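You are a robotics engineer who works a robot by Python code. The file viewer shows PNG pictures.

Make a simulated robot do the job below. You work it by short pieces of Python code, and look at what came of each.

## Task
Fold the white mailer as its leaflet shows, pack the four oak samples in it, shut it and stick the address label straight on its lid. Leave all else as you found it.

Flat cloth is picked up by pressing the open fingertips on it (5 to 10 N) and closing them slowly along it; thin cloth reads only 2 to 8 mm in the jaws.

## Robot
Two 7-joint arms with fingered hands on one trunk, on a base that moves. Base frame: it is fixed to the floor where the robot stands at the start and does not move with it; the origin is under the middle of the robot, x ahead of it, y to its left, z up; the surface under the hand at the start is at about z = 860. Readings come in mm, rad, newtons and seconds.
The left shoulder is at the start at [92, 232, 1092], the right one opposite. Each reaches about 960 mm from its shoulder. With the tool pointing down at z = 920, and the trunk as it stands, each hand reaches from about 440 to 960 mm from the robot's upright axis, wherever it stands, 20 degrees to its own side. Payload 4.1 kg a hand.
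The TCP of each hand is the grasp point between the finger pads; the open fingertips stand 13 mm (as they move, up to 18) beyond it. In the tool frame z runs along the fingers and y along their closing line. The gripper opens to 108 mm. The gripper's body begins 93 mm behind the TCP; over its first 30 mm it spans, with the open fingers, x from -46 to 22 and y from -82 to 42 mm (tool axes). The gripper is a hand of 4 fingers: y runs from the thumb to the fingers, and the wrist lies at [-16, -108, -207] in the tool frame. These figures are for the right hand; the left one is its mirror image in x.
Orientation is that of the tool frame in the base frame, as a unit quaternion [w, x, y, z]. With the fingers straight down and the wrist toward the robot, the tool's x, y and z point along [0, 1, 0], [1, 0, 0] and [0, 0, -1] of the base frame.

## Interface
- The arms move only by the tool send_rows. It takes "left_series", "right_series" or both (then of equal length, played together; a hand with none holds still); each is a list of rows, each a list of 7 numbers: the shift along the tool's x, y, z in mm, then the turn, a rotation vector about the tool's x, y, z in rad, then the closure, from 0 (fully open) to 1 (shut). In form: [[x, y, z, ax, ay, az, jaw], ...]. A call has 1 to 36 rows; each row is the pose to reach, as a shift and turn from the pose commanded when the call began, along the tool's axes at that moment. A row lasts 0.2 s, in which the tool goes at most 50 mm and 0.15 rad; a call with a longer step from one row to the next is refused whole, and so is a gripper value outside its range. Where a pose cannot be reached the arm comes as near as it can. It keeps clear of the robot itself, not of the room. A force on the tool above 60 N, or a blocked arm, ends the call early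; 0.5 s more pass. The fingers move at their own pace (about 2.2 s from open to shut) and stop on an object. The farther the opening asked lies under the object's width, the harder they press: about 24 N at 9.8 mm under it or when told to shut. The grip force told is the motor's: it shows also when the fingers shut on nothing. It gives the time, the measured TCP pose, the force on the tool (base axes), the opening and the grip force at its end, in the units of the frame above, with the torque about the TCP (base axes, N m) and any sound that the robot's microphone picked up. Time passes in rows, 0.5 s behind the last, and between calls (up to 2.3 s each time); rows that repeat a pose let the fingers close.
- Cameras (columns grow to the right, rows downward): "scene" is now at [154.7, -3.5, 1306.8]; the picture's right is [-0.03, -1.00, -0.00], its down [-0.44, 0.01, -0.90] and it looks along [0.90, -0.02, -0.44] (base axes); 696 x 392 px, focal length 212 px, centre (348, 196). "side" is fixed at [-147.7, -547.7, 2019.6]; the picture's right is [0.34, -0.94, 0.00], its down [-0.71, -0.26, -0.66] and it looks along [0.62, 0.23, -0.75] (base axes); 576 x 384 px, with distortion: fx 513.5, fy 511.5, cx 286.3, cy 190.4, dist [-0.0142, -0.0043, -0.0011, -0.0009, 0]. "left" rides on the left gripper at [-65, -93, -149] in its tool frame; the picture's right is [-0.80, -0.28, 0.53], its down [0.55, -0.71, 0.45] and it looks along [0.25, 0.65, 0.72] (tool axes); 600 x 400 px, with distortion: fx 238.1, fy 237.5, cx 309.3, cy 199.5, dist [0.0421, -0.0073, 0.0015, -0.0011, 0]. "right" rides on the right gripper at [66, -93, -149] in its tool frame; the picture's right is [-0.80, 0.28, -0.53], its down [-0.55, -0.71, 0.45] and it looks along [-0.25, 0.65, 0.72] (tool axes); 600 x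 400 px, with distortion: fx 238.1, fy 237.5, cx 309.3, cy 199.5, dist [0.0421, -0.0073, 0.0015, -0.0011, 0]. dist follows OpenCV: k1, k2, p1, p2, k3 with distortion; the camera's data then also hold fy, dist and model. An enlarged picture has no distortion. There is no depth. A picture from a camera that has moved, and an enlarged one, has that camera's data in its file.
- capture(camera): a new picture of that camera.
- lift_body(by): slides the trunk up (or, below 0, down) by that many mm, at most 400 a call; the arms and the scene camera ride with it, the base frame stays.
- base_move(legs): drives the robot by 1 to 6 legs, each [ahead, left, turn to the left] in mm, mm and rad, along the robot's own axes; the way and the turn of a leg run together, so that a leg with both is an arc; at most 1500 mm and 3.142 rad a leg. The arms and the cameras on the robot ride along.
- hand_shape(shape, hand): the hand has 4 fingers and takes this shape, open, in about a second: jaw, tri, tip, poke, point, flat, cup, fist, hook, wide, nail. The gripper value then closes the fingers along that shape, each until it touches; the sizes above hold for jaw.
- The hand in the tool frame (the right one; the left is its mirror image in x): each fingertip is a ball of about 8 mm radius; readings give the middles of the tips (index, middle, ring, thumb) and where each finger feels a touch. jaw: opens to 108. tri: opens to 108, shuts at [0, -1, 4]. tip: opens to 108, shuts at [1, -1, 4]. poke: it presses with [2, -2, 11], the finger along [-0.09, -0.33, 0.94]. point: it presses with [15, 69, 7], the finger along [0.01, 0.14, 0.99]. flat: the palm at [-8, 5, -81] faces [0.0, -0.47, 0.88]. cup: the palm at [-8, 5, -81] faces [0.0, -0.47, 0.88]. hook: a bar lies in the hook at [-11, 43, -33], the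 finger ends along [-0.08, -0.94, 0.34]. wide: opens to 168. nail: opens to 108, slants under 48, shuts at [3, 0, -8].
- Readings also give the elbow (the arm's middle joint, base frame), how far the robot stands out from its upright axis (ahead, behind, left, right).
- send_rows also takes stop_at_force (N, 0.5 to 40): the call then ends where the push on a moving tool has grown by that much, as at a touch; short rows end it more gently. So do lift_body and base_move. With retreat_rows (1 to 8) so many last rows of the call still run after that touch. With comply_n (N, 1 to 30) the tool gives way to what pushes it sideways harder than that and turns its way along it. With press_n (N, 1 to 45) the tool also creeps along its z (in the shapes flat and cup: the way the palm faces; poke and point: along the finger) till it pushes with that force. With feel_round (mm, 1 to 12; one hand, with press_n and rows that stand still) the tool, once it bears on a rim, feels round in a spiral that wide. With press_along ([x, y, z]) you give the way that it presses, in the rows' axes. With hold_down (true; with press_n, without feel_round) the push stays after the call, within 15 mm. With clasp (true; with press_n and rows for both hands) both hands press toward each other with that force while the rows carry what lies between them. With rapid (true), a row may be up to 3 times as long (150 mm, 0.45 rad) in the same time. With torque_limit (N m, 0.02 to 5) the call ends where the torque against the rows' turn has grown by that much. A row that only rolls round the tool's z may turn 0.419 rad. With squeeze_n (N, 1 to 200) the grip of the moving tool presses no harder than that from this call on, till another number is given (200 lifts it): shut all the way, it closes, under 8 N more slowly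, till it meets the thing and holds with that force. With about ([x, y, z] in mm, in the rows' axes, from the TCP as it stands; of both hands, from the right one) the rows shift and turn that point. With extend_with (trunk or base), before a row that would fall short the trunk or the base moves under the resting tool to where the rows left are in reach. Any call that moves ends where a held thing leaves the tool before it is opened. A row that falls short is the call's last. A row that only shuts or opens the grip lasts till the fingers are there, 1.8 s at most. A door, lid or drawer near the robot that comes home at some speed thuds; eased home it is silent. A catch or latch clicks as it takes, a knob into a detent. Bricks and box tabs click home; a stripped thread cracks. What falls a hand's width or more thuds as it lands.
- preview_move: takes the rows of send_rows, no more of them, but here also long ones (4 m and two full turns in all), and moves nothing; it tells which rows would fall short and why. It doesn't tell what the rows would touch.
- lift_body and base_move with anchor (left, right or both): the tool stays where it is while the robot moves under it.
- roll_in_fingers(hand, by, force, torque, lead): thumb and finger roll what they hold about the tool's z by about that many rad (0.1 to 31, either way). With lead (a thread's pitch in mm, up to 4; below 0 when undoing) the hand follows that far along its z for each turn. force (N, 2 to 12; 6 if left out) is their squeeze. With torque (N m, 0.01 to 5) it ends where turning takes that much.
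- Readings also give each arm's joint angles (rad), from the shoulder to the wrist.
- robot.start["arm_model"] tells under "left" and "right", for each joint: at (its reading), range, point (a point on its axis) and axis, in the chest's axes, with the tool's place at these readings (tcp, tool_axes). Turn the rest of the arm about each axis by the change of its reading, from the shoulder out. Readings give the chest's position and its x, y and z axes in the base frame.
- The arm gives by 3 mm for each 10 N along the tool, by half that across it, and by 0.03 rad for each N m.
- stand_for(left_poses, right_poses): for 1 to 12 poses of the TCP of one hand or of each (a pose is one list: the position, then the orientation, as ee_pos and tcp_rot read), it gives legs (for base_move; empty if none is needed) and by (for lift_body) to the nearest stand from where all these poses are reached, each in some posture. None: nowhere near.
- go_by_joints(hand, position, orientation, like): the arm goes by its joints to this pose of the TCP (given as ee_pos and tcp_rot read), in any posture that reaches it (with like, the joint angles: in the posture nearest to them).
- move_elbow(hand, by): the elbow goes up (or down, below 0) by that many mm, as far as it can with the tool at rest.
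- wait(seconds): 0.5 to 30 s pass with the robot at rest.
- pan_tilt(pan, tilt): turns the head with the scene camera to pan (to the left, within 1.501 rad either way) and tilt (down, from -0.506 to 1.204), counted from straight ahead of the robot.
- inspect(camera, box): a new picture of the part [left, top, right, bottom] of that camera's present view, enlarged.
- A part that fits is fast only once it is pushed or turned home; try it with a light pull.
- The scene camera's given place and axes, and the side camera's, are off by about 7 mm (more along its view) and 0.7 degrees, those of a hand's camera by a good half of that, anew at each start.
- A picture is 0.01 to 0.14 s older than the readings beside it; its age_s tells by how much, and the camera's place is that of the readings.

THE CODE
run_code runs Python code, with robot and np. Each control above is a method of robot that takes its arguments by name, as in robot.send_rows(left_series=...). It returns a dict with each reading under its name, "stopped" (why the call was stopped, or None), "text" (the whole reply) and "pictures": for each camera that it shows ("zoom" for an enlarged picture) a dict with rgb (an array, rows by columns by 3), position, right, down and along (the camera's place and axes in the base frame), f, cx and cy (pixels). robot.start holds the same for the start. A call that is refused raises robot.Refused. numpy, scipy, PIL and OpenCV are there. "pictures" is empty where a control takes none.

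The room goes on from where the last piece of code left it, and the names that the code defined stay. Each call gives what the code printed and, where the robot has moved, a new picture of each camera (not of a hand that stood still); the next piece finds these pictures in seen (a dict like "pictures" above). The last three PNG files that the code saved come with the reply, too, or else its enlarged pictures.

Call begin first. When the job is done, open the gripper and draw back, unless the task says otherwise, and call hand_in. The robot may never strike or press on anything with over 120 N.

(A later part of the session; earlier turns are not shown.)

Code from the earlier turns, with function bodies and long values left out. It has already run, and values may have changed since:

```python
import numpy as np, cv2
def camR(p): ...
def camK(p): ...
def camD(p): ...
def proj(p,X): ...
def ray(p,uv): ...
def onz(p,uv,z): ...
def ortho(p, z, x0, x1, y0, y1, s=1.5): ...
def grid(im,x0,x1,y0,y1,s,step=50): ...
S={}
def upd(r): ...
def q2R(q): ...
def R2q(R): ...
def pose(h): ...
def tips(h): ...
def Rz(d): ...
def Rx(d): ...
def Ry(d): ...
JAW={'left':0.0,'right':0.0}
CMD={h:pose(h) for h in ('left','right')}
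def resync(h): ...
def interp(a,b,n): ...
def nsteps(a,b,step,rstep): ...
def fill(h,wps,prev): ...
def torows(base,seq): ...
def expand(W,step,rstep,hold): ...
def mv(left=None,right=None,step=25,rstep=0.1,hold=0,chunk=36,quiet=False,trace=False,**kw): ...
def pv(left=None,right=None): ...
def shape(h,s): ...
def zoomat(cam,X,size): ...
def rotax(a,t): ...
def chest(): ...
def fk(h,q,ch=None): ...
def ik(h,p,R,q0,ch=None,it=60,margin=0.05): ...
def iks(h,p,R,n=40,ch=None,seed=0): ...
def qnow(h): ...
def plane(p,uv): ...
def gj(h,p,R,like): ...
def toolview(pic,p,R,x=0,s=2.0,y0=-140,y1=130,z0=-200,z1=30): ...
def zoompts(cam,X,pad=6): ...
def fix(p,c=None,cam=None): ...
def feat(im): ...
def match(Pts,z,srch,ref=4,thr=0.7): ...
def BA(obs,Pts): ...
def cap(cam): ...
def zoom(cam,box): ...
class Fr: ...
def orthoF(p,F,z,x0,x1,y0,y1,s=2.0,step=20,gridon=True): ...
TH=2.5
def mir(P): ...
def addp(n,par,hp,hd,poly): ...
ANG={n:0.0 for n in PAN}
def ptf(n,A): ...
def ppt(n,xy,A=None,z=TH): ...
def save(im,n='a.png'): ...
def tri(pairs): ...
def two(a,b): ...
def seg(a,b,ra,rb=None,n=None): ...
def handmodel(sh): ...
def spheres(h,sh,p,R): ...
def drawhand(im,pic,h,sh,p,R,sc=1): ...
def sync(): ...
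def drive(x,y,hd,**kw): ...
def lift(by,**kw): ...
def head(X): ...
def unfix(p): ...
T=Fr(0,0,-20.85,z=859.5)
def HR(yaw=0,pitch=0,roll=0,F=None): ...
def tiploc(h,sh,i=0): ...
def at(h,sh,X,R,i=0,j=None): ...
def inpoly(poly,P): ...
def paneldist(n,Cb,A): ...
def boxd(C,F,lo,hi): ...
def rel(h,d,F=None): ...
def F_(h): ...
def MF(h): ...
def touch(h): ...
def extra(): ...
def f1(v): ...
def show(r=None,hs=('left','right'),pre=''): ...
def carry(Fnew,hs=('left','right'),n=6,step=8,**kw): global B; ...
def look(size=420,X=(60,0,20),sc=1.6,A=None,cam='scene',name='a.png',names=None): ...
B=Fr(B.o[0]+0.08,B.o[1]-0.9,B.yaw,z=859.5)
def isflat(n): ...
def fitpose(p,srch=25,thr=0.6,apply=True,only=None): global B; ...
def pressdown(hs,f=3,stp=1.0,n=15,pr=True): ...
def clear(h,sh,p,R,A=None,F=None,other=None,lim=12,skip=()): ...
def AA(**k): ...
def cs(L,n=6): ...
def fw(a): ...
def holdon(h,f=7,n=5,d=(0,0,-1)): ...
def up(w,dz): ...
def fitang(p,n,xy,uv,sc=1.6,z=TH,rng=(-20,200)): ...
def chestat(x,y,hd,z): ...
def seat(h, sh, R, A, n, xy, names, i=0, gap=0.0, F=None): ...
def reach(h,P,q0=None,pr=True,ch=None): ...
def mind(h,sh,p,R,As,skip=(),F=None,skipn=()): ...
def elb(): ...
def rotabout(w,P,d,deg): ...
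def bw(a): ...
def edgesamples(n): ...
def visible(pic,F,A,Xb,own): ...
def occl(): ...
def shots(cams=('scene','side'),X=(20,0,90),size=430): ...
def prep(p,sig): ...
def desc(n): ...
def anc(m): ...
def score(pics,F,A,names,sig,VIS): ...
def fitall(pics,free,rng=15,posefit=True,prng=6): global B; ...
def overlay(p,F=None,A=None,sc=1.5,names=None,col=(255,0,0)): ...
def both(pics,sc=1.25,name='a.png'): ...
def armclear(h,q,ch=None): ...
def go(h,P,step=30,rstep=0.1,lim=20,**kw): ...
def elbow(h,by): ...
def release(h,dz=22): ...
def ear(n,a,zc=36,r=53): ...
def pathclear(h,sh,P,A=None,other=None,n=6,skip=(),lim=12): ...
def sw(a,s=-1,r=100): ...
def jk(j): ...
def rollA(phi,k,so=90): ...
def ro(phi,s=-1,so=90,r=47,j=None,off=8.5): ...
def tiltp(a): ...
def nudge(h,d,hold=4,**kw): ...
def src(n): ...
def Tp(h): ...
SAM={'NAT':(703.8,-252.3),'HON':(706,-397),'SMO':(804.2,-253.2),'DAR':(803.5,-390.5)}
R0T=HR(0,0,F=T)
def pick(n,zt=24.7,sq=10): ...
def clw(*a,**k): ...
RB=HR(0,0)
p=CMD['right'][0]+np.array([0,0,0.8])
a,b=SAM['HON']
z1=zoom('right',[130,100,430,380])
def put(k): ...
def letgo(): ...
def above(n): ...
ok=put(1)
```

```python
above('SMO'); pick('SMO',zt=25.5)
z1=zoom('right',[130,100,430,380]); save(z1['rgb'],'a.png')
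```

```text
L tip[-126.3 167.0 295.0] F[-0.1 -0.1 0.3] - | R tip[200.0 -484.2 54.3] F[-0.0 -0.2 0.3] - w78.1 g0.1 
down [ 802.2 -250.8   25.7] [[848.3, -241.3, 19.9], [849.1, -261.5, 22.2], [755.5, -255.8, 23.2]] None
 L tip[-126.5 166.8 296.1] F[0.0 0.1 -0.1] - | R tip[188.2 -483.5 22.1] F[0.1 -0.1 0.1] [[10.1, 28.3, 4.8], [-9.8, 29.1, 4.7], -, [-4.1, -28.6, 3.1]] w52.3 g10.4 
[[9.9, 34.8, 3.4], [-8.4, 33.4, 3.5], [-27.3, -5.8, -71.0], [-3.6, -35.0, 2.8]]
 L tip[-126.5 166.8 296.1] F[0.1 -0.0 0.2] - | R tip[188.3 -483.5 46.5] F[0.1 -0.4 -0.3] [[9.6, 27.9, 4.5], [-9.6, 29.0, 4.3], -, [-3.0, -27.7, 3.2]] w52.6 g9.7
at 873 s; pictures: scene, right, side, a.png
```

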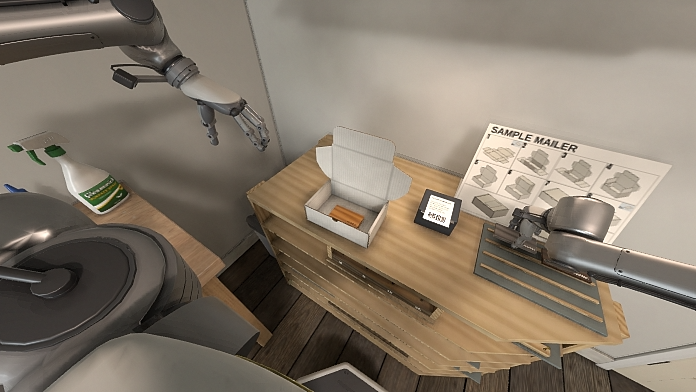

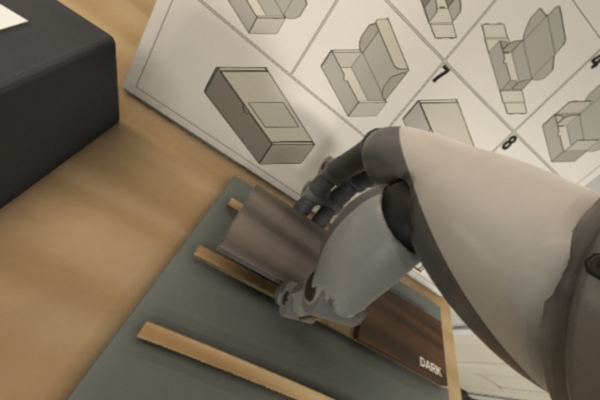

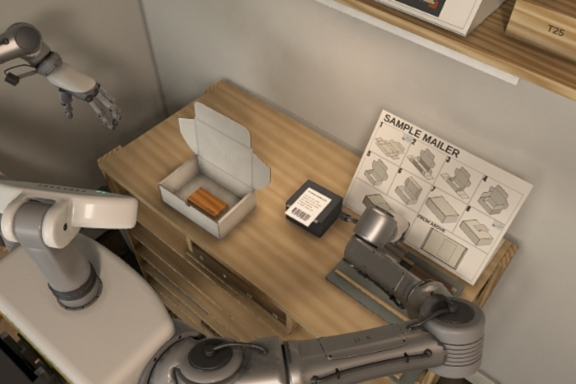

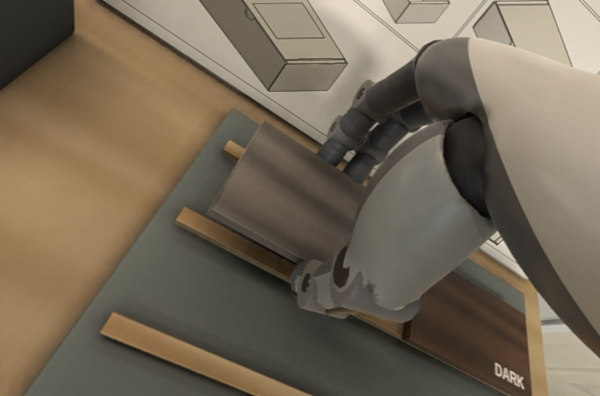

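```python
ok=put(2); print(ok)
if ok:
    letgo(); above('DAR'); pick('DAR',zt=25.5)
    z1=zoom('right',[130,100,430,380]); save(z1['rgb'],'b.png')
```

```text
L tip[-126.4 166.9 295.9] F[0.6 -0.3 0.4] - | R tip[29.1 10.9 90.2] F[0.7 -0.2 -0.5] [[9.5, 28.2, 3.4], [-9.5, 29.0, 3.7], -, [-3.2, -29.1, 3.4]] w52.0 g10.6 
  !! right err 7.4 0.01
 L tip[-126.6 166.9 295.9] F[0.5 -0.0 0.0] - | R tip[28.8 10.7 24.7] F[-0.3 -0.2 0.8] [[9.3, 27.7, 4.0], [-10.1, 27.9, 4.5], -, [-2.2, -28.5, 3.1]] w52.0 g9.6 stopped in row 9 (right hand): the force on the tool changed by as much as was asked; the commanded pose now lies on the row's line, as far along as the tool got
[-4.2  0.3 28.9] expected 27.5
True
 L tip[-127.2 167.6 296.2] F[0.8 0.4 -1.0] - | R tip[35.1 8.5 96.0] F[0.7 0.1 1.1] - w66.3 g0.2 
 L tip[-127.7 167.1 296.3] F[-0.6 0.3 0.1] - | R tip[194.8 -621.4 52.6] F[-0.4 -0.3 0.0] - w77.6 g0.0 
down [ 805.2 -389.5   23.7] [[850.8, -380.5, 19.9], [851.7, -399.4, 18.9], [758.8, -394.9, 21.2]] None
 L tip[-127.6 167.1 296.3] F[0.1 -0.2 0.1] - | R tip[183.3 -622.8 19.9] F[-0.0 0.1 -0.0] [[9.0, 28.7, 4.1], [-9.0, 28.0, 4.0], -, [-2.4, -28.9, 3.5]] w52.1 g10.1 
[[9.0, 34.1, 3.6], [-8.4, 34.1, 3.4], [-26.7, -4.8, -70.3], [-3.2, -33.7, 3.1]]
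 L tip[-127.6 167.1 296.3] F[0.0 -0.0 -0.0] - | R tip[183.7 -619.8 42.6] F[-0.2 -0.1 -0.7] [[10.3, 28.0, 5.4], [-9.3, 28.7, 3.6], -, [-2.6, -27.4, 2.3]] w51.5 g10.6
at 904 s; pictures: scene, right, side, a.png, b.png
```

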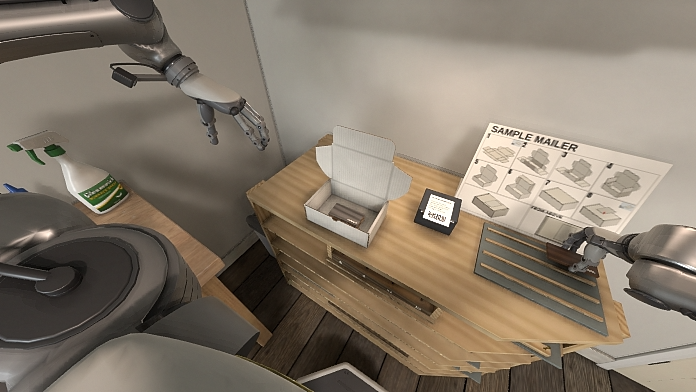

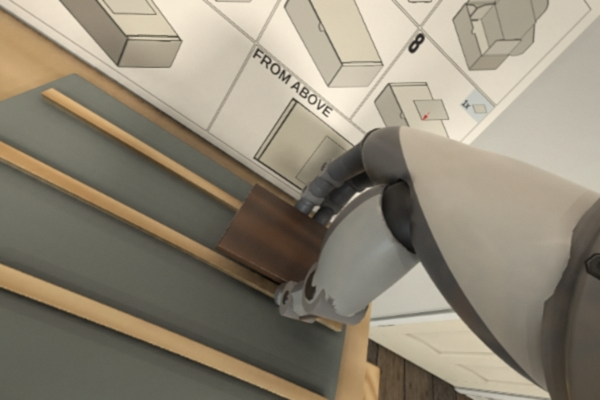

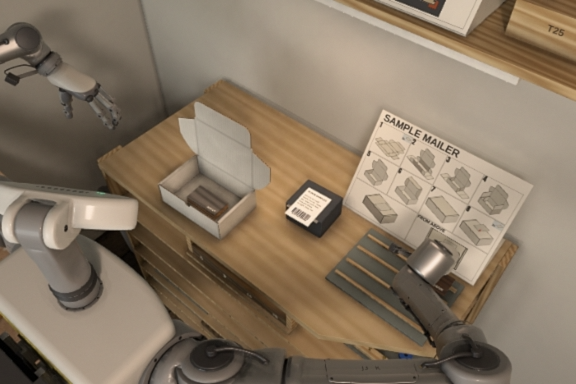

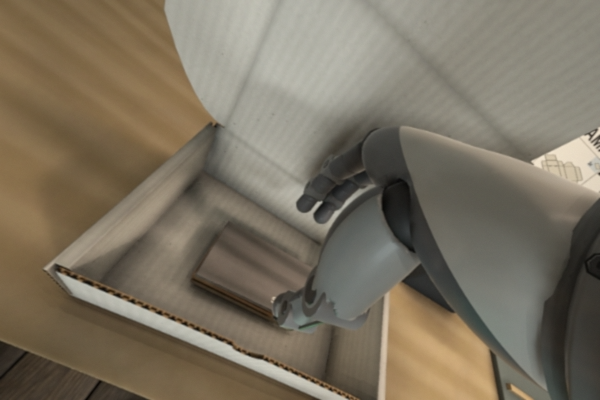

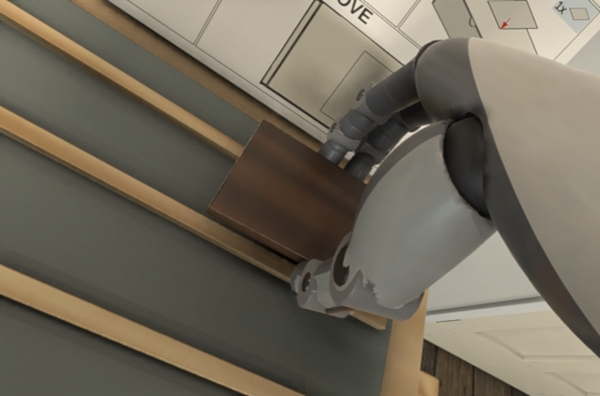

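```python
ok=put(3); print(ok)
if ok:
    letgo()
    go('right',[(B(-20,0,140),RB,0.39),(T(620,-50,160),RB,0.28),(T(660,-140,130),R0T,0.0)],step=35)
    X=T(790,-32,70)
    head(X)
    pl_r=zoomat('right',X,170); pl_s=zoomat('scene',X,170)
    save(pl_r['rgb'],'b.png'); save(pl_s['rgb'],'c.png')
```

```text
L tip[-127.5 167.7 295.9] F[0.6 -1.0 0.1] - | R tip[31.0 10.6 92.3] F[-0.0 0.7 -0.9] [[9.7, 28.7, 4.2], [-8.7, 29.1, 4.3], -, [-3.3, -29.7, 3.5]] w51.3 g10.2 
  !! right err 5.5 0.005
 L tip[-127.5 167.7 295.9] F[-0.2 -0.3 -1.1] - | R tip[30.0 9.3 30.4] F[-0.3 0.5 0.8] [[8.8, 28.7, 4.1], [-9.2, 27.7, 3.8], -, [-3.5, -28.8, 2.6]] w51.6 g10.0 stopped in row 11 (right hand): the force on the tool changed by as much as was asked; the commanded pose now lies on the row's line, as far along as the tool got
[-4.2  0.2 35. ] expected 35.5
True
 L tip[-127.5 167.7 295.9] F[0.3 0.3 0.3] - | R tip[35.1 9.4 95.4] F[-0.4 0.4 -0.3] - w66.3 g0.1 
 L tip[-127.6 167.2 296.3] F[0.2 -0.3 -0.1] - | R tip[77.7 -368.8 126.1] F[-0.0 -0.5 0.6] -
at 926 s; pictures: scene, right, side, a.png, b.png, c.png
```

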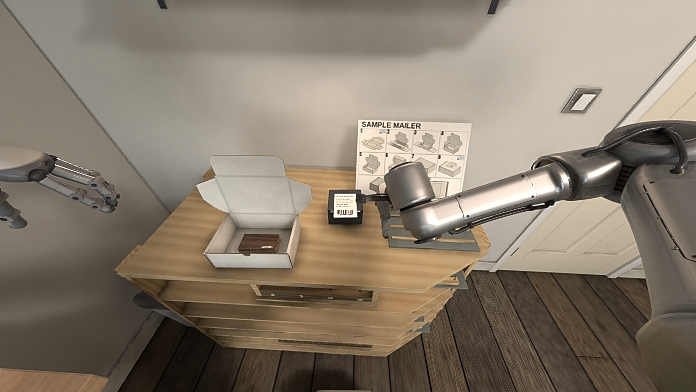

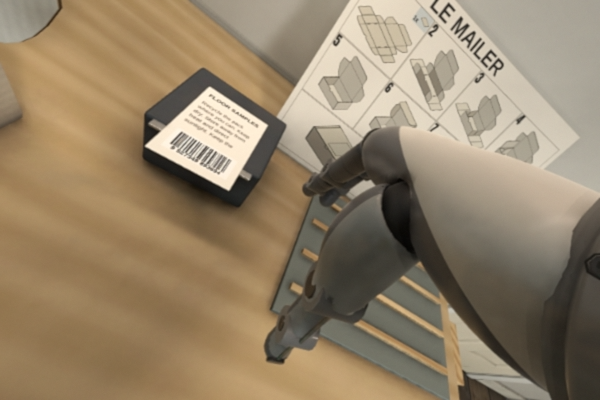

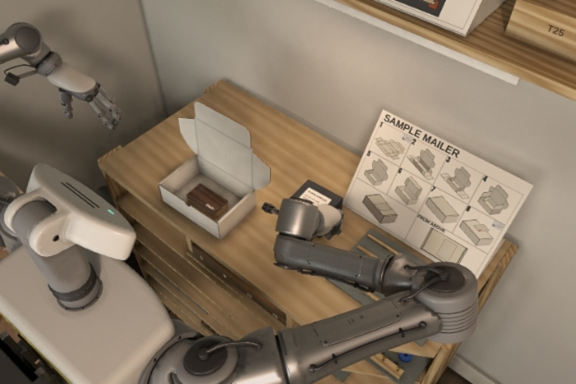

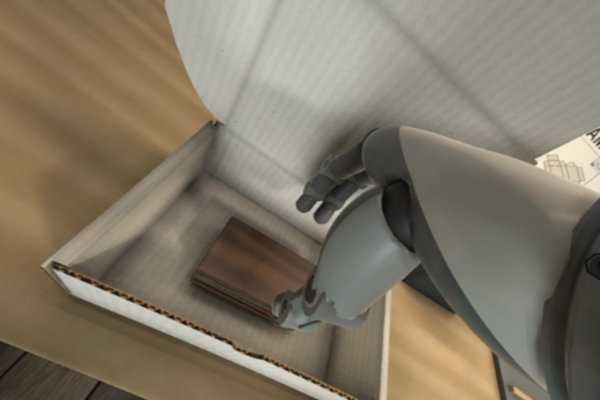

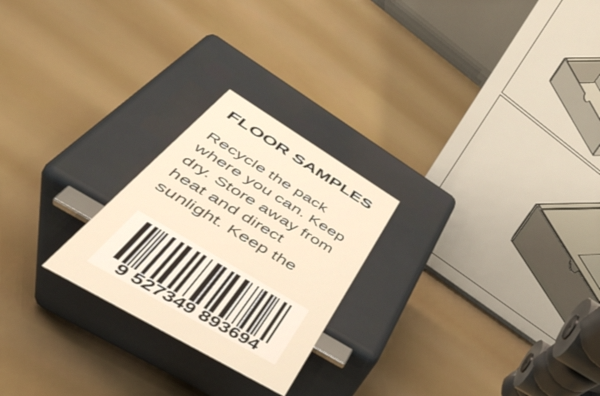

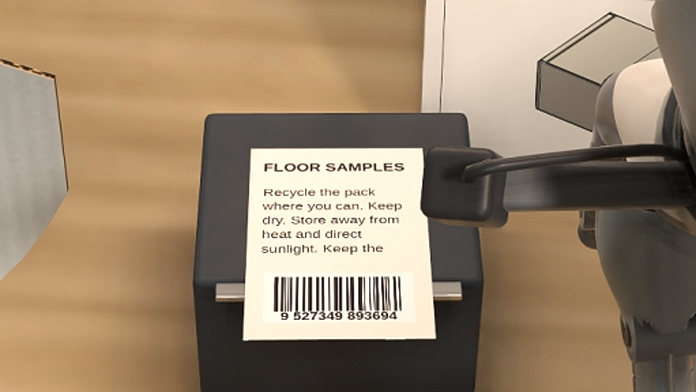

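```python
go('right',[(T(620,-260,260),HR(40,5,F=T),0)])
go('left',[(T(520,340,330),pose('left')[1],0)])
shape('right','jaw')
t=T(85,150,0); drive(t[0],t[1],T.yaw+4)
print(Tp('left'),Tp('right'),np.round(T.inv(S['left_elbow'])),np.round(T.inv(S['right_elbow'])), armclear('left',qnow('left')))
head(B(20,0,100))
pics=shots(X=(20,0,120),size=480); fitall(pics,['lid','dustL','dustR','tuck']); both(pics)
print(np.round(T.inv(B.o),1),B.yaw-T.yaw, qnow('right'),qnow('left'))
```

```text
L tip[-127.6 167.1 296.3] F[0.4 0.2 -0.1] - | R tip[13.8 -450.0 260.1] F[0.0 0.0 0.0] - 
 L tip[-83.8 55.2 325.1] F[0.1 -0.3 -0.2] - | R tip[14.5 -450.1 259.0] F[-0.3 -0.2 0.2] - 
base [137.5, 114.2, -0.293] None 
[505.3 567.7 329.5] [618.4 -32.4 255.1] [130. 754. 517.] [ 340. -412.  506.] (183.5620258005144, 'spray')
pose [0.8 0.2 0.1] {'lid': -4.5, 'dustL': 6.5, 'dustR': -1.5, 'tuck': 6.0}
[626.  232.8   0. ] 2.895686283390429 [ 1.606  1.627 -1.581  2.508  1.176 -0.702  0.82 ] [ 1.541  1.967 -1.225  2.183  2.354 -1.108 -0.606]
at 935 s; pictures: scene, right, left, side, a.png
```

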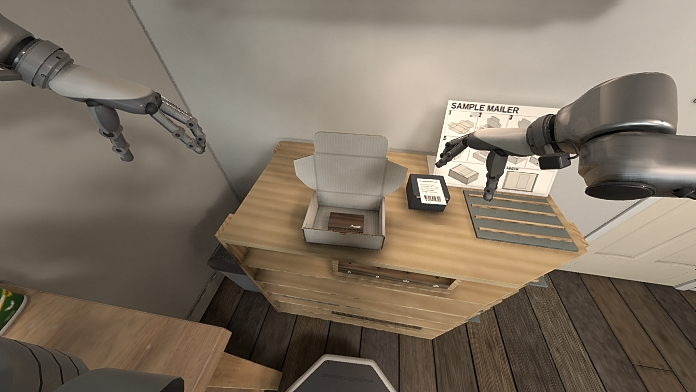

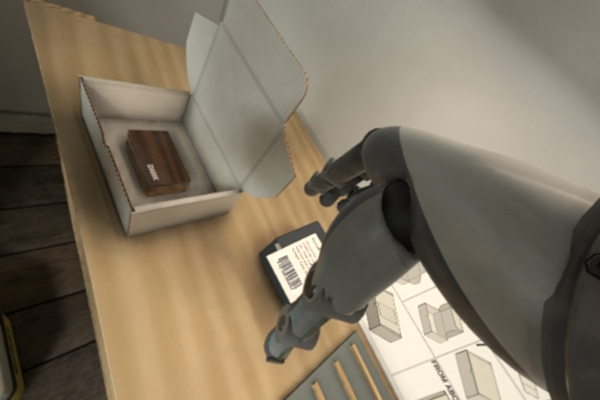

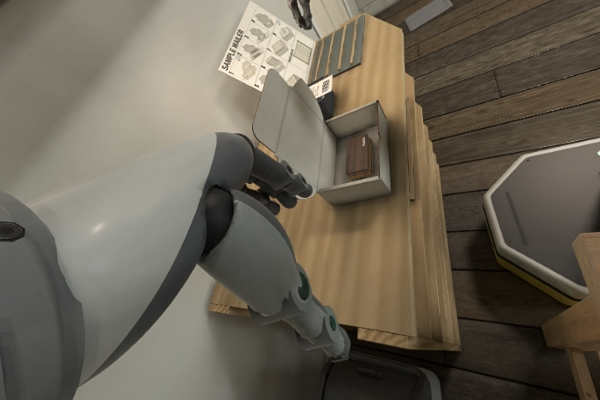

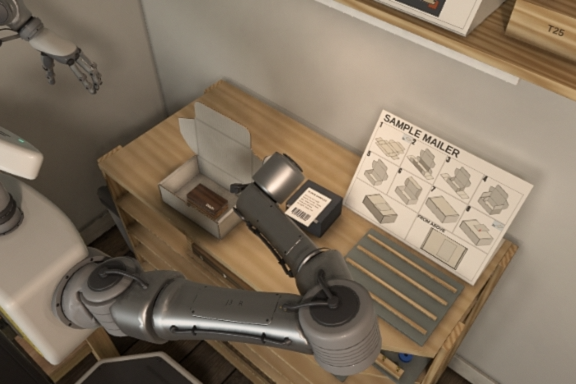

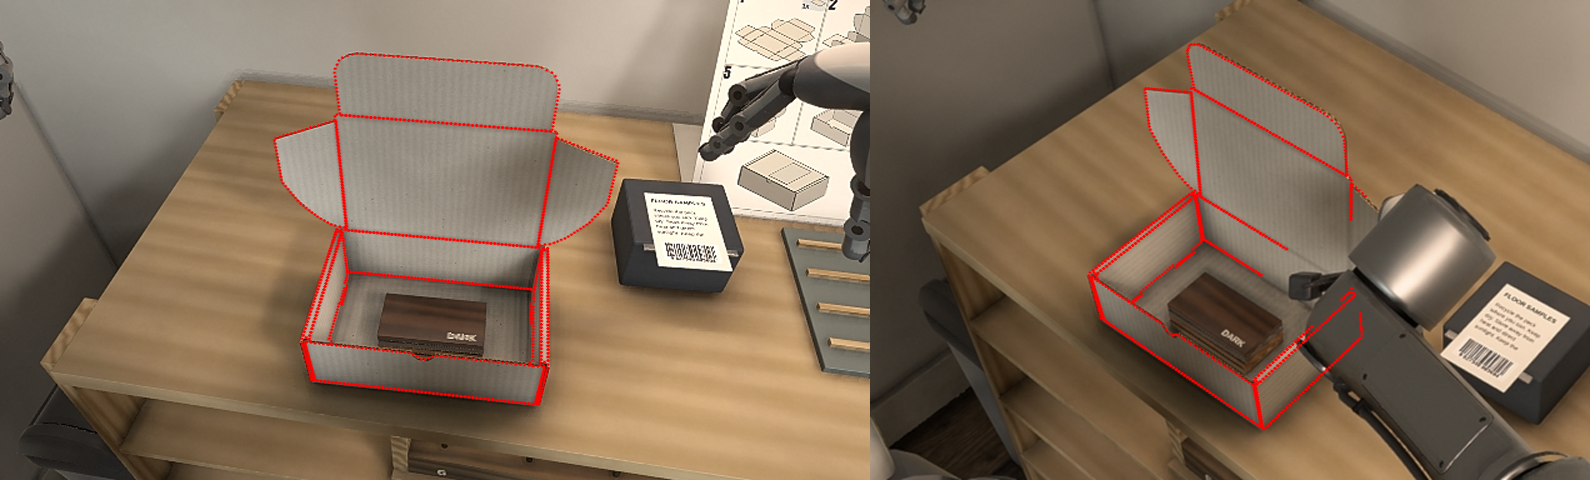

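```python
ANG['tuck']=3.0; ANG['lid']=-3.5
def pinch(h,n,xy,zdir,outer,A):
    Rn,t=ptf(n,A); z=np.array([zdir[0],zdir[1],0.]); z/=np.linalg.norm(z); y=np.array([0,0,1. if outer else -1.]); x=np.cross(y,z)
    return (B(Rn@np.array([xy[0],xy[1],TH/2])+t), B.R@Rn@np.c_[x,y,z])
def tk(h,th,beta,outer,d=42,y0=78,lid=None):
    s=-1 if h=='right' else 1
    A=AA(tuck=th) if lid is None else AA(tuck=th,lid=lid)
    return pinch(h,'tuck',(290+d,s*y0),(-np.sin(np.radians(beta)),-s*np.cos(np.radians(beta))),outer,A),A
for h in ('right','left'):
  for outer in (True,False):
    for beta in (0,25):
        P=[tk(h,th,beta,outer)[0] for th in (0,35,70,108)]
        sol=iks(h,*P[0],n=25)
        print(h,'outer' if outer else 'inner',beta,len(sol))
        if not sol: continue
        seenq=[]
        for m,q,e in sol:
            key=tuple(np.sign(q[[5]]))
            if key in seenq: continue
            seenq.append(key)
            o=reach(h,P,q0=q,pr=False)
            print('   m',round(m,2),np.round(q,2),'-> err',[round(x[0]) for x in o],np.round(o[-1][2],2),'clear',min(armclear(h,x[2]) for x in o))
```

```text
right outer 0 15
   m 0.34 [ 1.32  0.74 -1.63  1.05  0.15  1.66 -0.37] -> err [0, 0, 0, 0] [ 1.21  1.12 -1.45  1.79 -0.82  0.49 -1.35] clear (-7.392014710506487, 'leaflet')
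   m 0.24 [ 0.99  0.53 -0.39  1.14  2.51 -1.77 -2.71] -> err [0, 0, 44, 0] [ 1.78  1.09 -2.21  2.1   0.92  0.19 -2.9 ] clear (-7.382048809240587, 'leaflet')
right outer 25 13
   m 0.38 [ 1.5   0.75 -1.75  1.04 -0.02  1.63 -0.08] -> err [0, 0, 0, 0] [ 1.85  1.   -2.35  2.01 -1.1  -0.4  -0.52] clear (-2.9753104668504307, 'leaflet')
   m 0.18 [ 1.13  0.57 -0.48  1.2   2.34 -1.82 -2.42] -> err [0, 0, 0, 0] [ 0.64  0.91 -0.83  2.33  0.72 -0.83 -2.93] clear (-2.971093222708511, 'leaflet')
right inner 0 24
   m 0.77 [ 0.47  0.53 -0.28  1.75 -1.7   0.61 -2.18] -> err [0, 96, 0, 0] [ 0.91  0.75 -1.03  1.25 -2.8  -1.33 -2.3 ] clear (-23.511581231700323, 'disp')
   m 0.74 [ 1.01  1.08 -1.18  1.77 -1.85 -0.14 -1.44] -> err [0, 0, 0, 0] [ 0.9   0.75 -1.01  1.25 -2.81 -1.33 -2.29] clear (-23.55272605508212, 'disp')
right inner 25 24
   m 0.71 [ 0.72  0.76 -0.41  1.81 -1.92  0.87 -1.92] -> err [0, 0, 0, 0] [ 0.6   0.74 -0.76  1.53 -2.76 -0.96 -2.64] clear (33.64477533654963, 'table')
   m 0.66 [ 1.55  1.16 -1.81  1.86 -0.94 -0.12 -2.3 ] -> err [0, 0, 0, 0] [ 0.91  0.85 -1.3   1.46 -2.29 -1.2  -2.95] clear (33.64109312507969, 'table')
left outer 0 16
   m 0.12 [ 1.25  0.78 -1.54  0.9   0.06  1.89 -0.33] -> err [0, 0, 0, 0] [ 0.99  1.22 -1.2   1.72 -0.79  0.73 -1.52] clear (104.21647492351269, 'spray')
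   m 0.05 [ 1.02  0.63 -0.41  1.01  2.6  -1.96 -2.76] -> err [0, 9, 58, 0] [ 1.88  1.15 -2.48  1.99  0.67  0.48 -2.76] clear (107.70919938762458, 'table')
left outer 25 13
   m 0.17 [ 1.42  0.81 -1.64  0.91 -0.15  1.84 -0.09] -> err [0, 0, 0, 0] [ 1.07  1.33 -1.4   1.97 -1.12  0.18 -0.91] clear (97.30991283211097, 'spray')
   m 0.07 [ 1.19  0.72 -0.64  1.09  2.5  -1.94 -2.57] -> err [0, 0, 18, 0] [ 1.01  1.35 -1.4   2.27  0.57 -0.24 -2.62] clear (78.82407361821637, 'bench')
left inner 0 23
   m 0.58 [ 0.41  0.44  0.01  1.67 -1.57  0.91 -2.42] -> err [0, 110, 281, 146] [ 0.1  -0.16  0.34  1.86 -1.48  1.51 -2.95] clear (-9.15924467847563, 'bench')
   m 0.55 [ 1.16  1.26 -1.36  1.75 -2.31 -0.32 -0.84] -> err [0, 0, 0, 0] [ 0.88  0.84 -0.99  1.16 -2.81 -1.51 -2.18] clear (55.09061193949947, 'table')
left inner 25 24
   m 0.76 [ 0.6   0.78 -0.22  1.73 -1.7   0.97 -2.24] -> err [0, 1, 0, 0] [ 0.66  0.91 -0.88  1.45 -2.63 -1.18 -2.59] clear (20.9520248268293, 'bench')
   m 0.51 [ 1.83  1.24 -2.02  1.81 -2.36 -0.19 -0.75] -> err [0, 0, 0, 0] [ 0.55  0.84 -0.67  1.48 -2.81 -1.11 -2.46] clear (33.58450536990961, 'table')
at 935 s; pictures: none, as the robot has not moved
```

```python
def tkpath(h,beta,outer,lids,ths=(3,30,55,80,108),d=42,y0=80):
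    P=[];As=[]
    for th in ths:
        l=np.interp(th,[ths[0],ths[-1]],lids); w,A=tk(h,th,beta,outer,d,y0,l); P.append(w); As.append(A)
    pre=(P[0][0]-70*P[0][1][:,2],P[0][1])
    return pre,P,As
def pvw(h,P):
    Fl=fill(h,P,(CMD[h][0],CMD[h][1],JAW[h]))
    t=robot.preview_move(**{h+'_series':torows(CMD[h],Fl)})['text']; return t.split('\n')[0][:400]
for h,beta,outer,lids in (('right',35,False,(-3,-8)),('right',50,False,(-3,-8)),('left',35,False,(-3,-8)),('left',25,True,(-3,10)),('right',40,True,(-3,10))):
    pre,P,As=tkpath(h,beta,outer,lids)
    print('==',h,beta,outer, pvw(h,[pre]+P))
    o=reach(h,[pre]+P,pr=False)
    print('  err',[round(x[0]) for x in o],np.round(o[1][2],2),np.round(o[-1][2],2),min(armclear(h,x[2]) for x in o))
    print('  open',cs(clear(h,'jaw0.6',*P[0],A=As[0])))
    for w,A in list(zip(P,As))[::2]: print('  ',round(A['tuck']),cs([c for c in clear(h,'jaw1',*w,A=A,lim=25) if not (c[2]=='tuck' and c[1].startswith('tip'))],8))
```

```text
== right 35 False every row is in reach
  err [0, 0, 0, 0, 0, 0] [ 1.15  1.12 -1.24  2.17  0.59 -0.58  2.16] [ 0.22 -0.05 -0.05  1.54 -0.84  0.98  1.08] (6.023761006347243, 'table')
  open 
   3 f0/tuck:-0.7 th/tuck:4.2 f2/tuck:8.3 f1/tuck:10.3 tip2/lid:12.3 tip2/dustR:19.6 f2/lid:21.2 tip1/lid:24.3
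   55 f0/tuck:-0.8 th/tuck:4.3 f2/tuck:8.3 f1/tuck:10.2 tip2/lid:12.0 tip2/dustR:19.0 f2/lid:21.4 tip1/lid:23.7
   108 f0/tuck:-0.7 th/tuck:4.2 f2/tuck:8.3 f1/tuck:10.3 tip2/lid:11.4 tip2/dustR:14.7 f2/lid:20.7 f2/dustR:22.9
== right 50 False every row is in reach
  err [0, 0, 0, 0, 0, 0] [ 1.41  1.12 -1.42  2.19  0.77 -0.76  2.04] [ 0.71  0.79 -1.17  1.63 -1.98 -1.07  2.78] (27.053669294434826, 'table')
  open 
   3 f0/tuck:-0.7 th/tuck:4.2 f2/tuck:9.9 f1/tuck:10.3 tip2/lid:17.0 tip2/dustR:23.1
   55 f0/tuck:-0.8 th/tuck:4.3 f2/tuck:9.9 f1/tuck:10.3 tip2/lid:16.6 tip2/dustR:21.9 tip1/lid:24.7
   108 cam/soR:-4.7 cam/front:-3.1 cam/feR:-2.3 f0/tuck:-0.7 cam/stR:-0.5 cam/siR:2.4 th/tuck:4.2 f2/tuck:9.9
== left 35 False every row is in reach
  err [0, 0, 0, 0, 0, 0] [ 1.23  1.33 -1.4   2.14  0.75 -0.3   2.02] [ 0.23  0.2  -0.12  1.54 -0.56  0.98  1.05] (-58.0, 'bench')
  open 
   3 f0/tuck:-0.7 th/tuck:4.2 f2/tuck:8.3 f1/tuck:10.3 tip2/lid:12.3 tip2/dustL:19.6 f2/lid:21.2 tip1/lid:24.3
   55 f0/tuck:-0.8 th/tuck:4.3 f2/tuck:8.3 f1/tuck:10.2 tip2/lid:12.0 tip2/dustL:18.9 f2/lid:21.4 tip1/lid:23.7
   108 f0/tuck:-0.7 th/tuck:4.2 f2/tuck:8.3 f1/tuck:10.3 tip2/lid:11.4 tip2/dustL:14.6 f2/lid:20.7 f2/dustL:22.9
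== left 25 True left hand would fall short: row 5 (row 5: joint 7 at its end (1 is at the shoulder); short by 13.0 mm and 0.332 rad; another posture of the arm reaches the last pose; with extend_with the robot looks for a place from which the rows are in reach)
  err [0, 0, 0, 0, 0, 0] [ 1.29  0.83 -0.93  1.13  2.66 -1.82 -2.75] [ 0.61  1.27 -1.1   2.28  0.12 -0.27 -2.58] (54.34204899540248, 'spray')
  open 
   3 f0/tuck:-0.7 th/tuck:4.3 f2/tuck:8.5 f1/tuck:10.3 tip0/lid:23.9
   55 f0/tuck:-0.8 th/tuck:4.3 f2/tuck:8.5 f1/tuck:10.2 tip0/lid:23.1
   108 f0/tuck:-0.8 th/tuck:4.2 f2/tuck:8.5 f1/tuck:10.2 tip0/lid:18.0 f0/lid:22.0 f0/dustL:24.7
== right 40 True every row is in reach
  err [0, 0, 0, 0, 0, 0] [ 1.37  0.71 -0.92  1.24  2.47 -1.7  -2.44] [ 0.7   0.95 -1.28  2.31 -0.33 -0.81 -2.13] (46.759718557023945, 'leaflet')
  open 
   3 f0/tuck:-0.8 th/tuck:4.3 f2/tuck:8.0 f1/tuck:10.2 tip0/lid:24.4
   55 f0/tuck:-0.8 th/tuck:4.3 f2/tuck:8.0 f1/tuck:10.2 tip0/lid:23.6
   108 f0/tuck:-0.8 th/tuck:4.3 f2/tuck:8.0 f1/tuck:10.2 tip0/lid:18.5
at 935 s; pictures: scene, side
```

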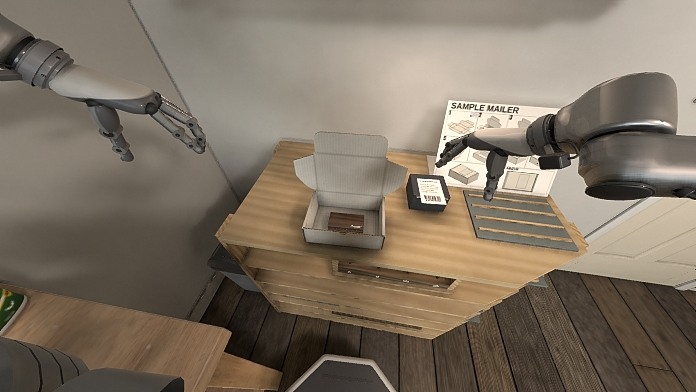

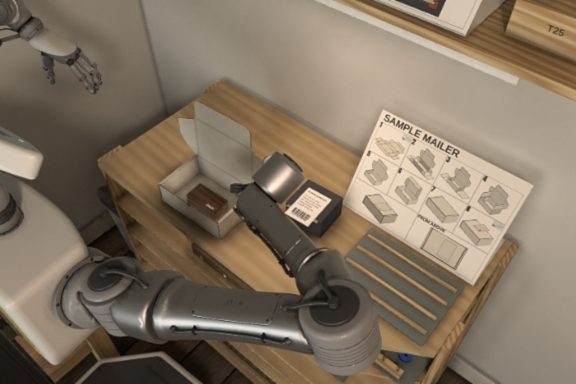

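```python
pre,P,As=tkpath('right',40,True,(-3,8),ths=(3,15,30,45,60,75,90,106),d=44,y0=72)
pre2=(pre[0]+B.R@np.array([0,-50,20]),pre[1])
print(np.round(B.inv(pre2[0])),np.round(B.inv(pose('right')[0])))
pathclear('right','jaw0.5',[pre2,pre,P[0]],n=10,lim=25)
cur=(CMD['right'][0],CMD['right'][1],0)
mid=interp(cur,(pre2[0],pre2[1],0),6)
for o in reach('right',mid,pr=False): print(np.round(o[2],2),armclear('right',o[2]))
```

```text
[  85. -176.  325.] [ -21. -265.  255.]
  leg 
  leg 
  leg tip3/tuck:22.9 f0/tuck:23.9 th/tuck:24.0 tip0/tuck:24.4
[ 1.63  1.62 -1.61  2.41  1.47 -0.43  0.19] (230.4013731718702, 'shelf')
[ 1.53  1.56 -1.4   2.22  2.29 -0.48 -0.86] (198.52888983357067, 'shelf')
[ 1.35  1.43 -1.13  1.97  2.62 -0.8  -1.48] (159.36920703264195, 'shelf')
[ 1.3   1.26 -1.    1.72  2.69 -1.16 -1.85] (121.0367821036173, 'shelf')
[ 1.34  1.07 -0.93  1.46  2.67 -1.53 -2.15] (91.77428001880855, 'shelf')
[ 1.42  0.87 -0.89  1.2   2.58 -1.88 -2.45] (70.01969000231747, 'shelf')
at 935 s; pictures: none, as the robot has not moved
```

```python
pre2=(pre[0]+B.R@np.array([0,-30,5]),pre[1])
print(pvw('right',[pre2,pre]+P))
go('right',[(pre2[0],pre2[1],0.5),(pre[0],pre[1],0.5)],step=25,rstep=0.09)
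print(qnow('right'),np.round(T.inv(S['right_elbow'])),armclear('right',qnow('right')))
```

```text
right hand would fall short: row 8, 9 (row 8: joint 6, 7 at its end (1 is at the shoulder); short by 2.0 mm and 0.314 rad; another posture of the arm reaches the last pose; with extend_with the robot looks for a place from which the rows are in reach)
 L tip[-84.7 282.4 324.4] F[-0.5 0.2 -1.1] - | R tip[50.0 -127.7 296.9] F[-0.2 0.6 0.1] - w53.7 g0.0 
[ 1.34   0.771 -0.745  1.272  2.459 -1.826 -2.332] [ 549. -217.  378.] (73.76737342031295, 'leaflet')
at 942 s; pictures: scene, right, side
```

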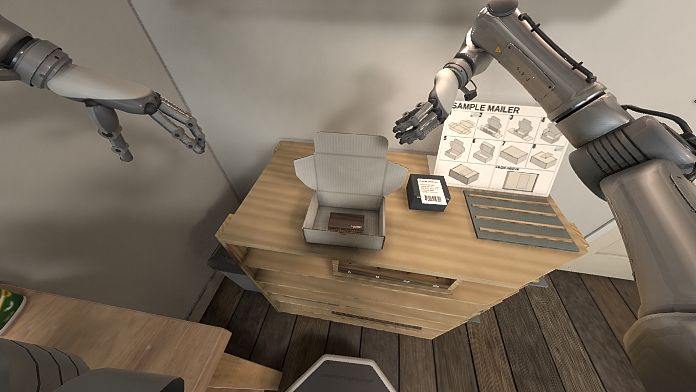

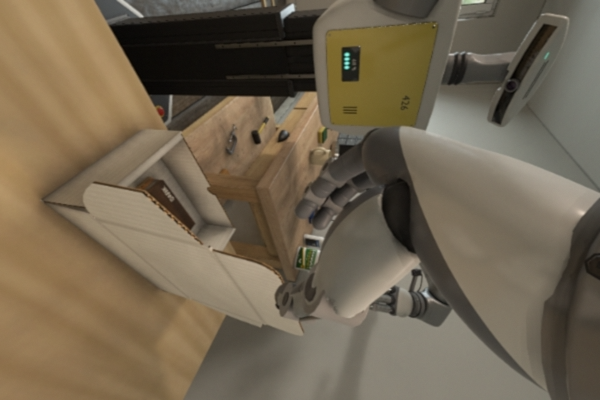

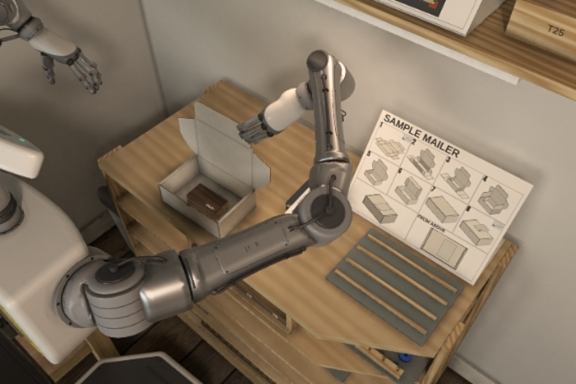

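```python
print(pvw('right',P)); reach('right',P)
for beta in (30,40,50,55):
  for lids in ((-3,8),(-3,0),(-3,18)):
    pre_,P_,As_=tkpath('right',beta,True,lids,ths=(3,15,30,45,60,75,90,106),d=44,y0=72)
    print(beta,lids,pvw('right',P_)[:150])
```

```text
every row is in reach
   ik 0.0 0.0 [ 1.31  0.67 -0.79  1.26  2.38 -1.74 -2.37] elbow T [ 561. -181.  354.] wrist T [831.  23. 405.]
   ik 0.1 0.0 [ 1.28  0.77 -0.79  1.54  2.26 -1.57 -2.4 ] elbow T [ 547. -220.  355.] wrist T [781.  20. 425.]
   ik 0.2 0.0 [ 1.23  0.87 -0.81  1.85  2.06 -1.38 -2.41] elbow T [ 528. -260.  355.] wrist T [715.  17. 435.]
   ik 0.0 0.0 [ 1.17  0.96 -0.85  2.12  1.78 -1.2  -2.37] elbow T [ 508. -291.  350.] wrist T [649.  14. 426.]
   ik 0.0 0.0 [ 1.09  1.01 -0.92  2.33  1.37 -1.07 -2.3 ] elbow T [ 490. -312.  333.] wrist T [587.  10. 400.]
   ik 0.0 0.0 [ 0.95  0.99 -1.    2.45  0.88 -1.04 -2.25] elbow T [ 472. -321.  289.] wrist T [536.   8. 358.]
   ik 0.0 0.0 [ 0.82  0.96 -1.12  2.46  0.36 -1.   -2.25] elbow T [ 449. -325.  242.] wrist T [498.   6. 305.]
   ik 0.1 0.0 [ 0.61  0.87 -1.13  2.36 -0.12 -0.88 -2.34] elbow T [ 408. -319.  175.] wrist T [477.   5. 239.]
30 (-3, 8) every row is in reach
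30 (-3, 0) every row is in reach
30 (-3, 18) every row is in reach
40 (-3, 8) every row is in reach
40 (-3, 0) every row is in reach
40 (-3, 18) every row is in reach
50 (-3, 8) every row is in reach
50 (-3, 0) every row is in reach
50 (-3, 18) every row is in reach
55 (-3, 8) every row is in reach
55 (-3, 0) every row is in reach
55 (-3, 18) every row is in reach
at 942 s; pictures: scene, side
```

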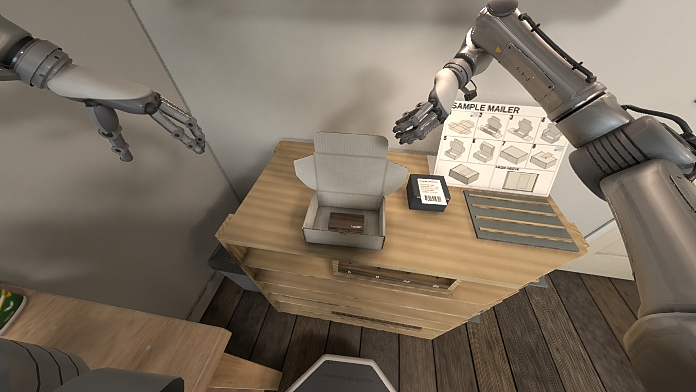

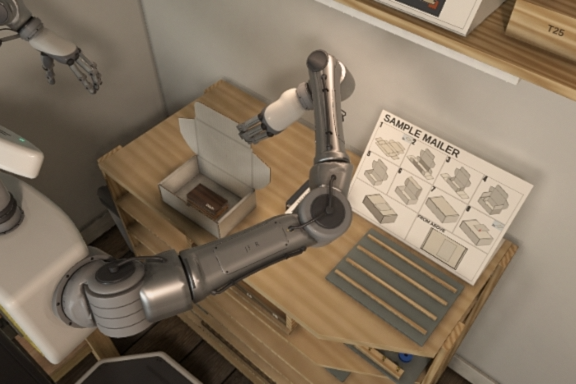

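```python
pre,P,As=tkpath('right',32,True,(-3,5),ths=(3,15,30,45,60,75,90,106),d=43,y0=73)
mv(right=[(pre[0],pre[1],0.5),(P[0][0],P[0][1],0.5)],step=10,hold=1,stop_at_force=4)
z0=zoom('right',[150,100,450,380]); save(z0['rgb'],'a.png')
mv(right=[(P[0][0],P[0][1],0.85)],hold=2,squeeze_n=20,quiet=True)
mv(right=[(P[0][0],P[0][1],1.0)],hold=3)
z1=zoom('right',[150,100,450,380]); save(z1['rgb'],'b.png')
print(S['right_fingertips'],S['right_moment'])
```

```text
L tip[-84.6 282.4 324.7] F[-0.4 0.4 -0.1] - | R tip[49.7 -74.9 251.5] F[0.3 -0.4 -0.4] - w53.7 g0.0 
 L tip[-85.1 282.5 326.7] F[-0.1 0.1 0.0] - | R tip[78.5 -75.6 252.4] F[0.1 -0.2 -0.0] [[8.8, 0.8, 4.2], [-8.6, -0.6, 4.4], [-25.8, -1.2, 1.5], [0.8, -2.3, 3.2]] w0.4 g19.9 
[[8.3, 6.0, 3.0], [-10.7, 6.0, 4.1], [-27.6, 5.6, 0.3], [0.6, -7.7, 2.4]] [0.05, 0.0, 0.03]
at 949 s; pictures: scene, right, side, a.png, b.png
```

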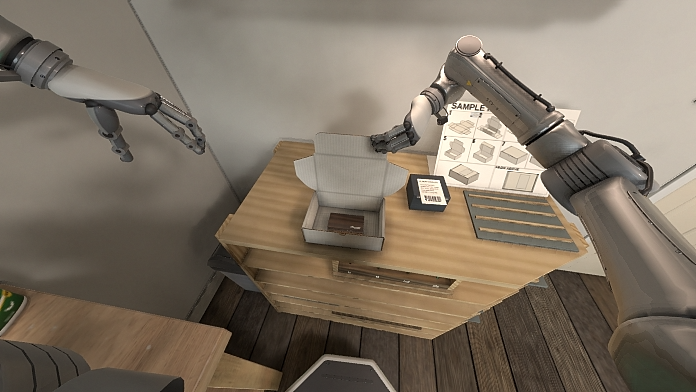

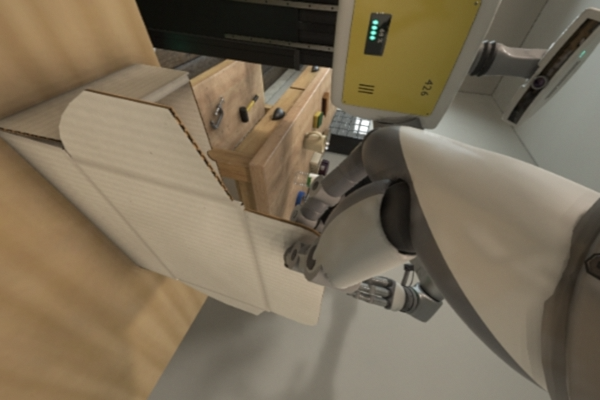

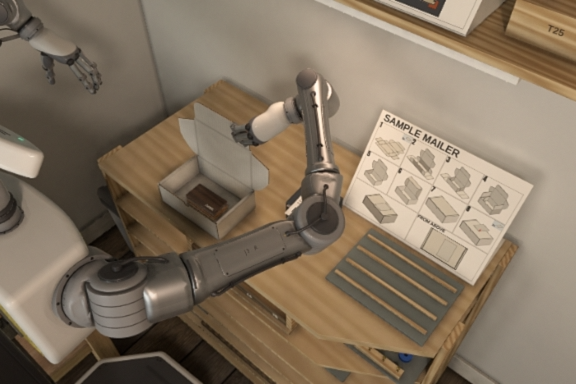

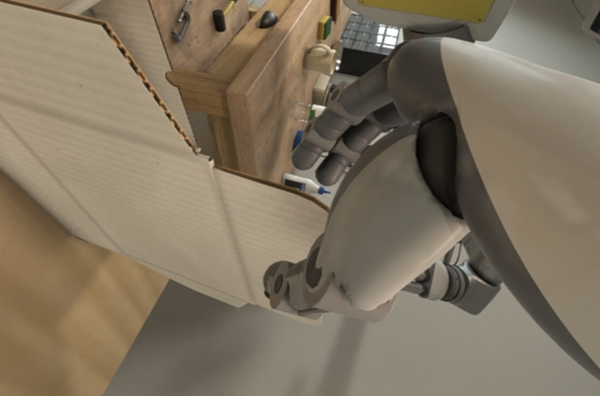

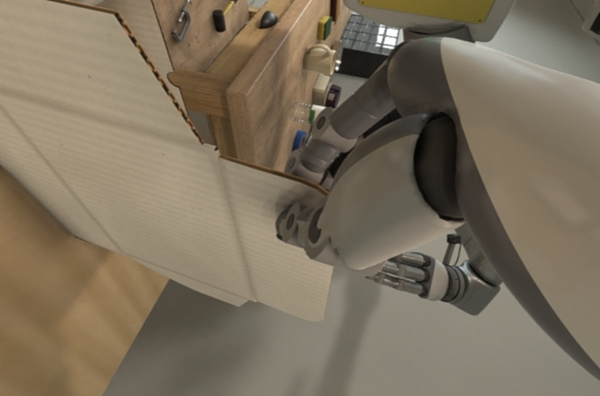

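```python
for k in (1,2,3):
    mv(right=[(P[k][0],P[k][1],1.0)],step=6,rstep=0.05,hold=2); print('  M',np.round(B.R.T@S['right_moment'],2))
pics=shots(X=(20,0,120),size=480); ANG.update(tuck=45,lid=0); fitall(pics,['lid','tuck'],rng=12); both(pics)
```

```text
L tip[-85.2 282.7 326.6] F[0.3 -0.1 0.1] - | R tip[68.1 -74.6 250.0] F[0.1 1.3 2.5] [[9.8, 1.6, 3.8], [-8.8, -0.5, 3.9], [-25.8, -3.2, -0.1], [-0.1, -2.6, 2.3]] w0.8 g20.3 
  M [-0.03  0.12 -0.02]
 L tip[-85.6 282.7 326.7] F[0.1 -0.3 -0.3] - | R tip[57.3 -74.1 244.3] F[-1.3 0.7 6.1] [[11.5, 1.9, 3.6], [-8.6, -1.1, 4.2], -, [-0.1, -2.7, 1.6]] w0.1 g20.0 
  M [ 0.03  0.22 -0.03]
 L tip[-85.8 282.1 325.8] F[0.2 0.2 -0.1] - | R tip[47.6 -74.8 240.3] F[-1.8 0.5 9.7] [[10.3, 1.9, 3.6], [-8.4, -2.1, 4.0], -, [-0.1, -4.1, 2.3]] w0.1 g20.7 
  M [ 0.04  0.06 -0.06]
pose [-1.3 0.9 -1.0] {'lid': 4.0, 'tuck': 28.0}
at 956 s; pictures: scene, right, side, a.png
```

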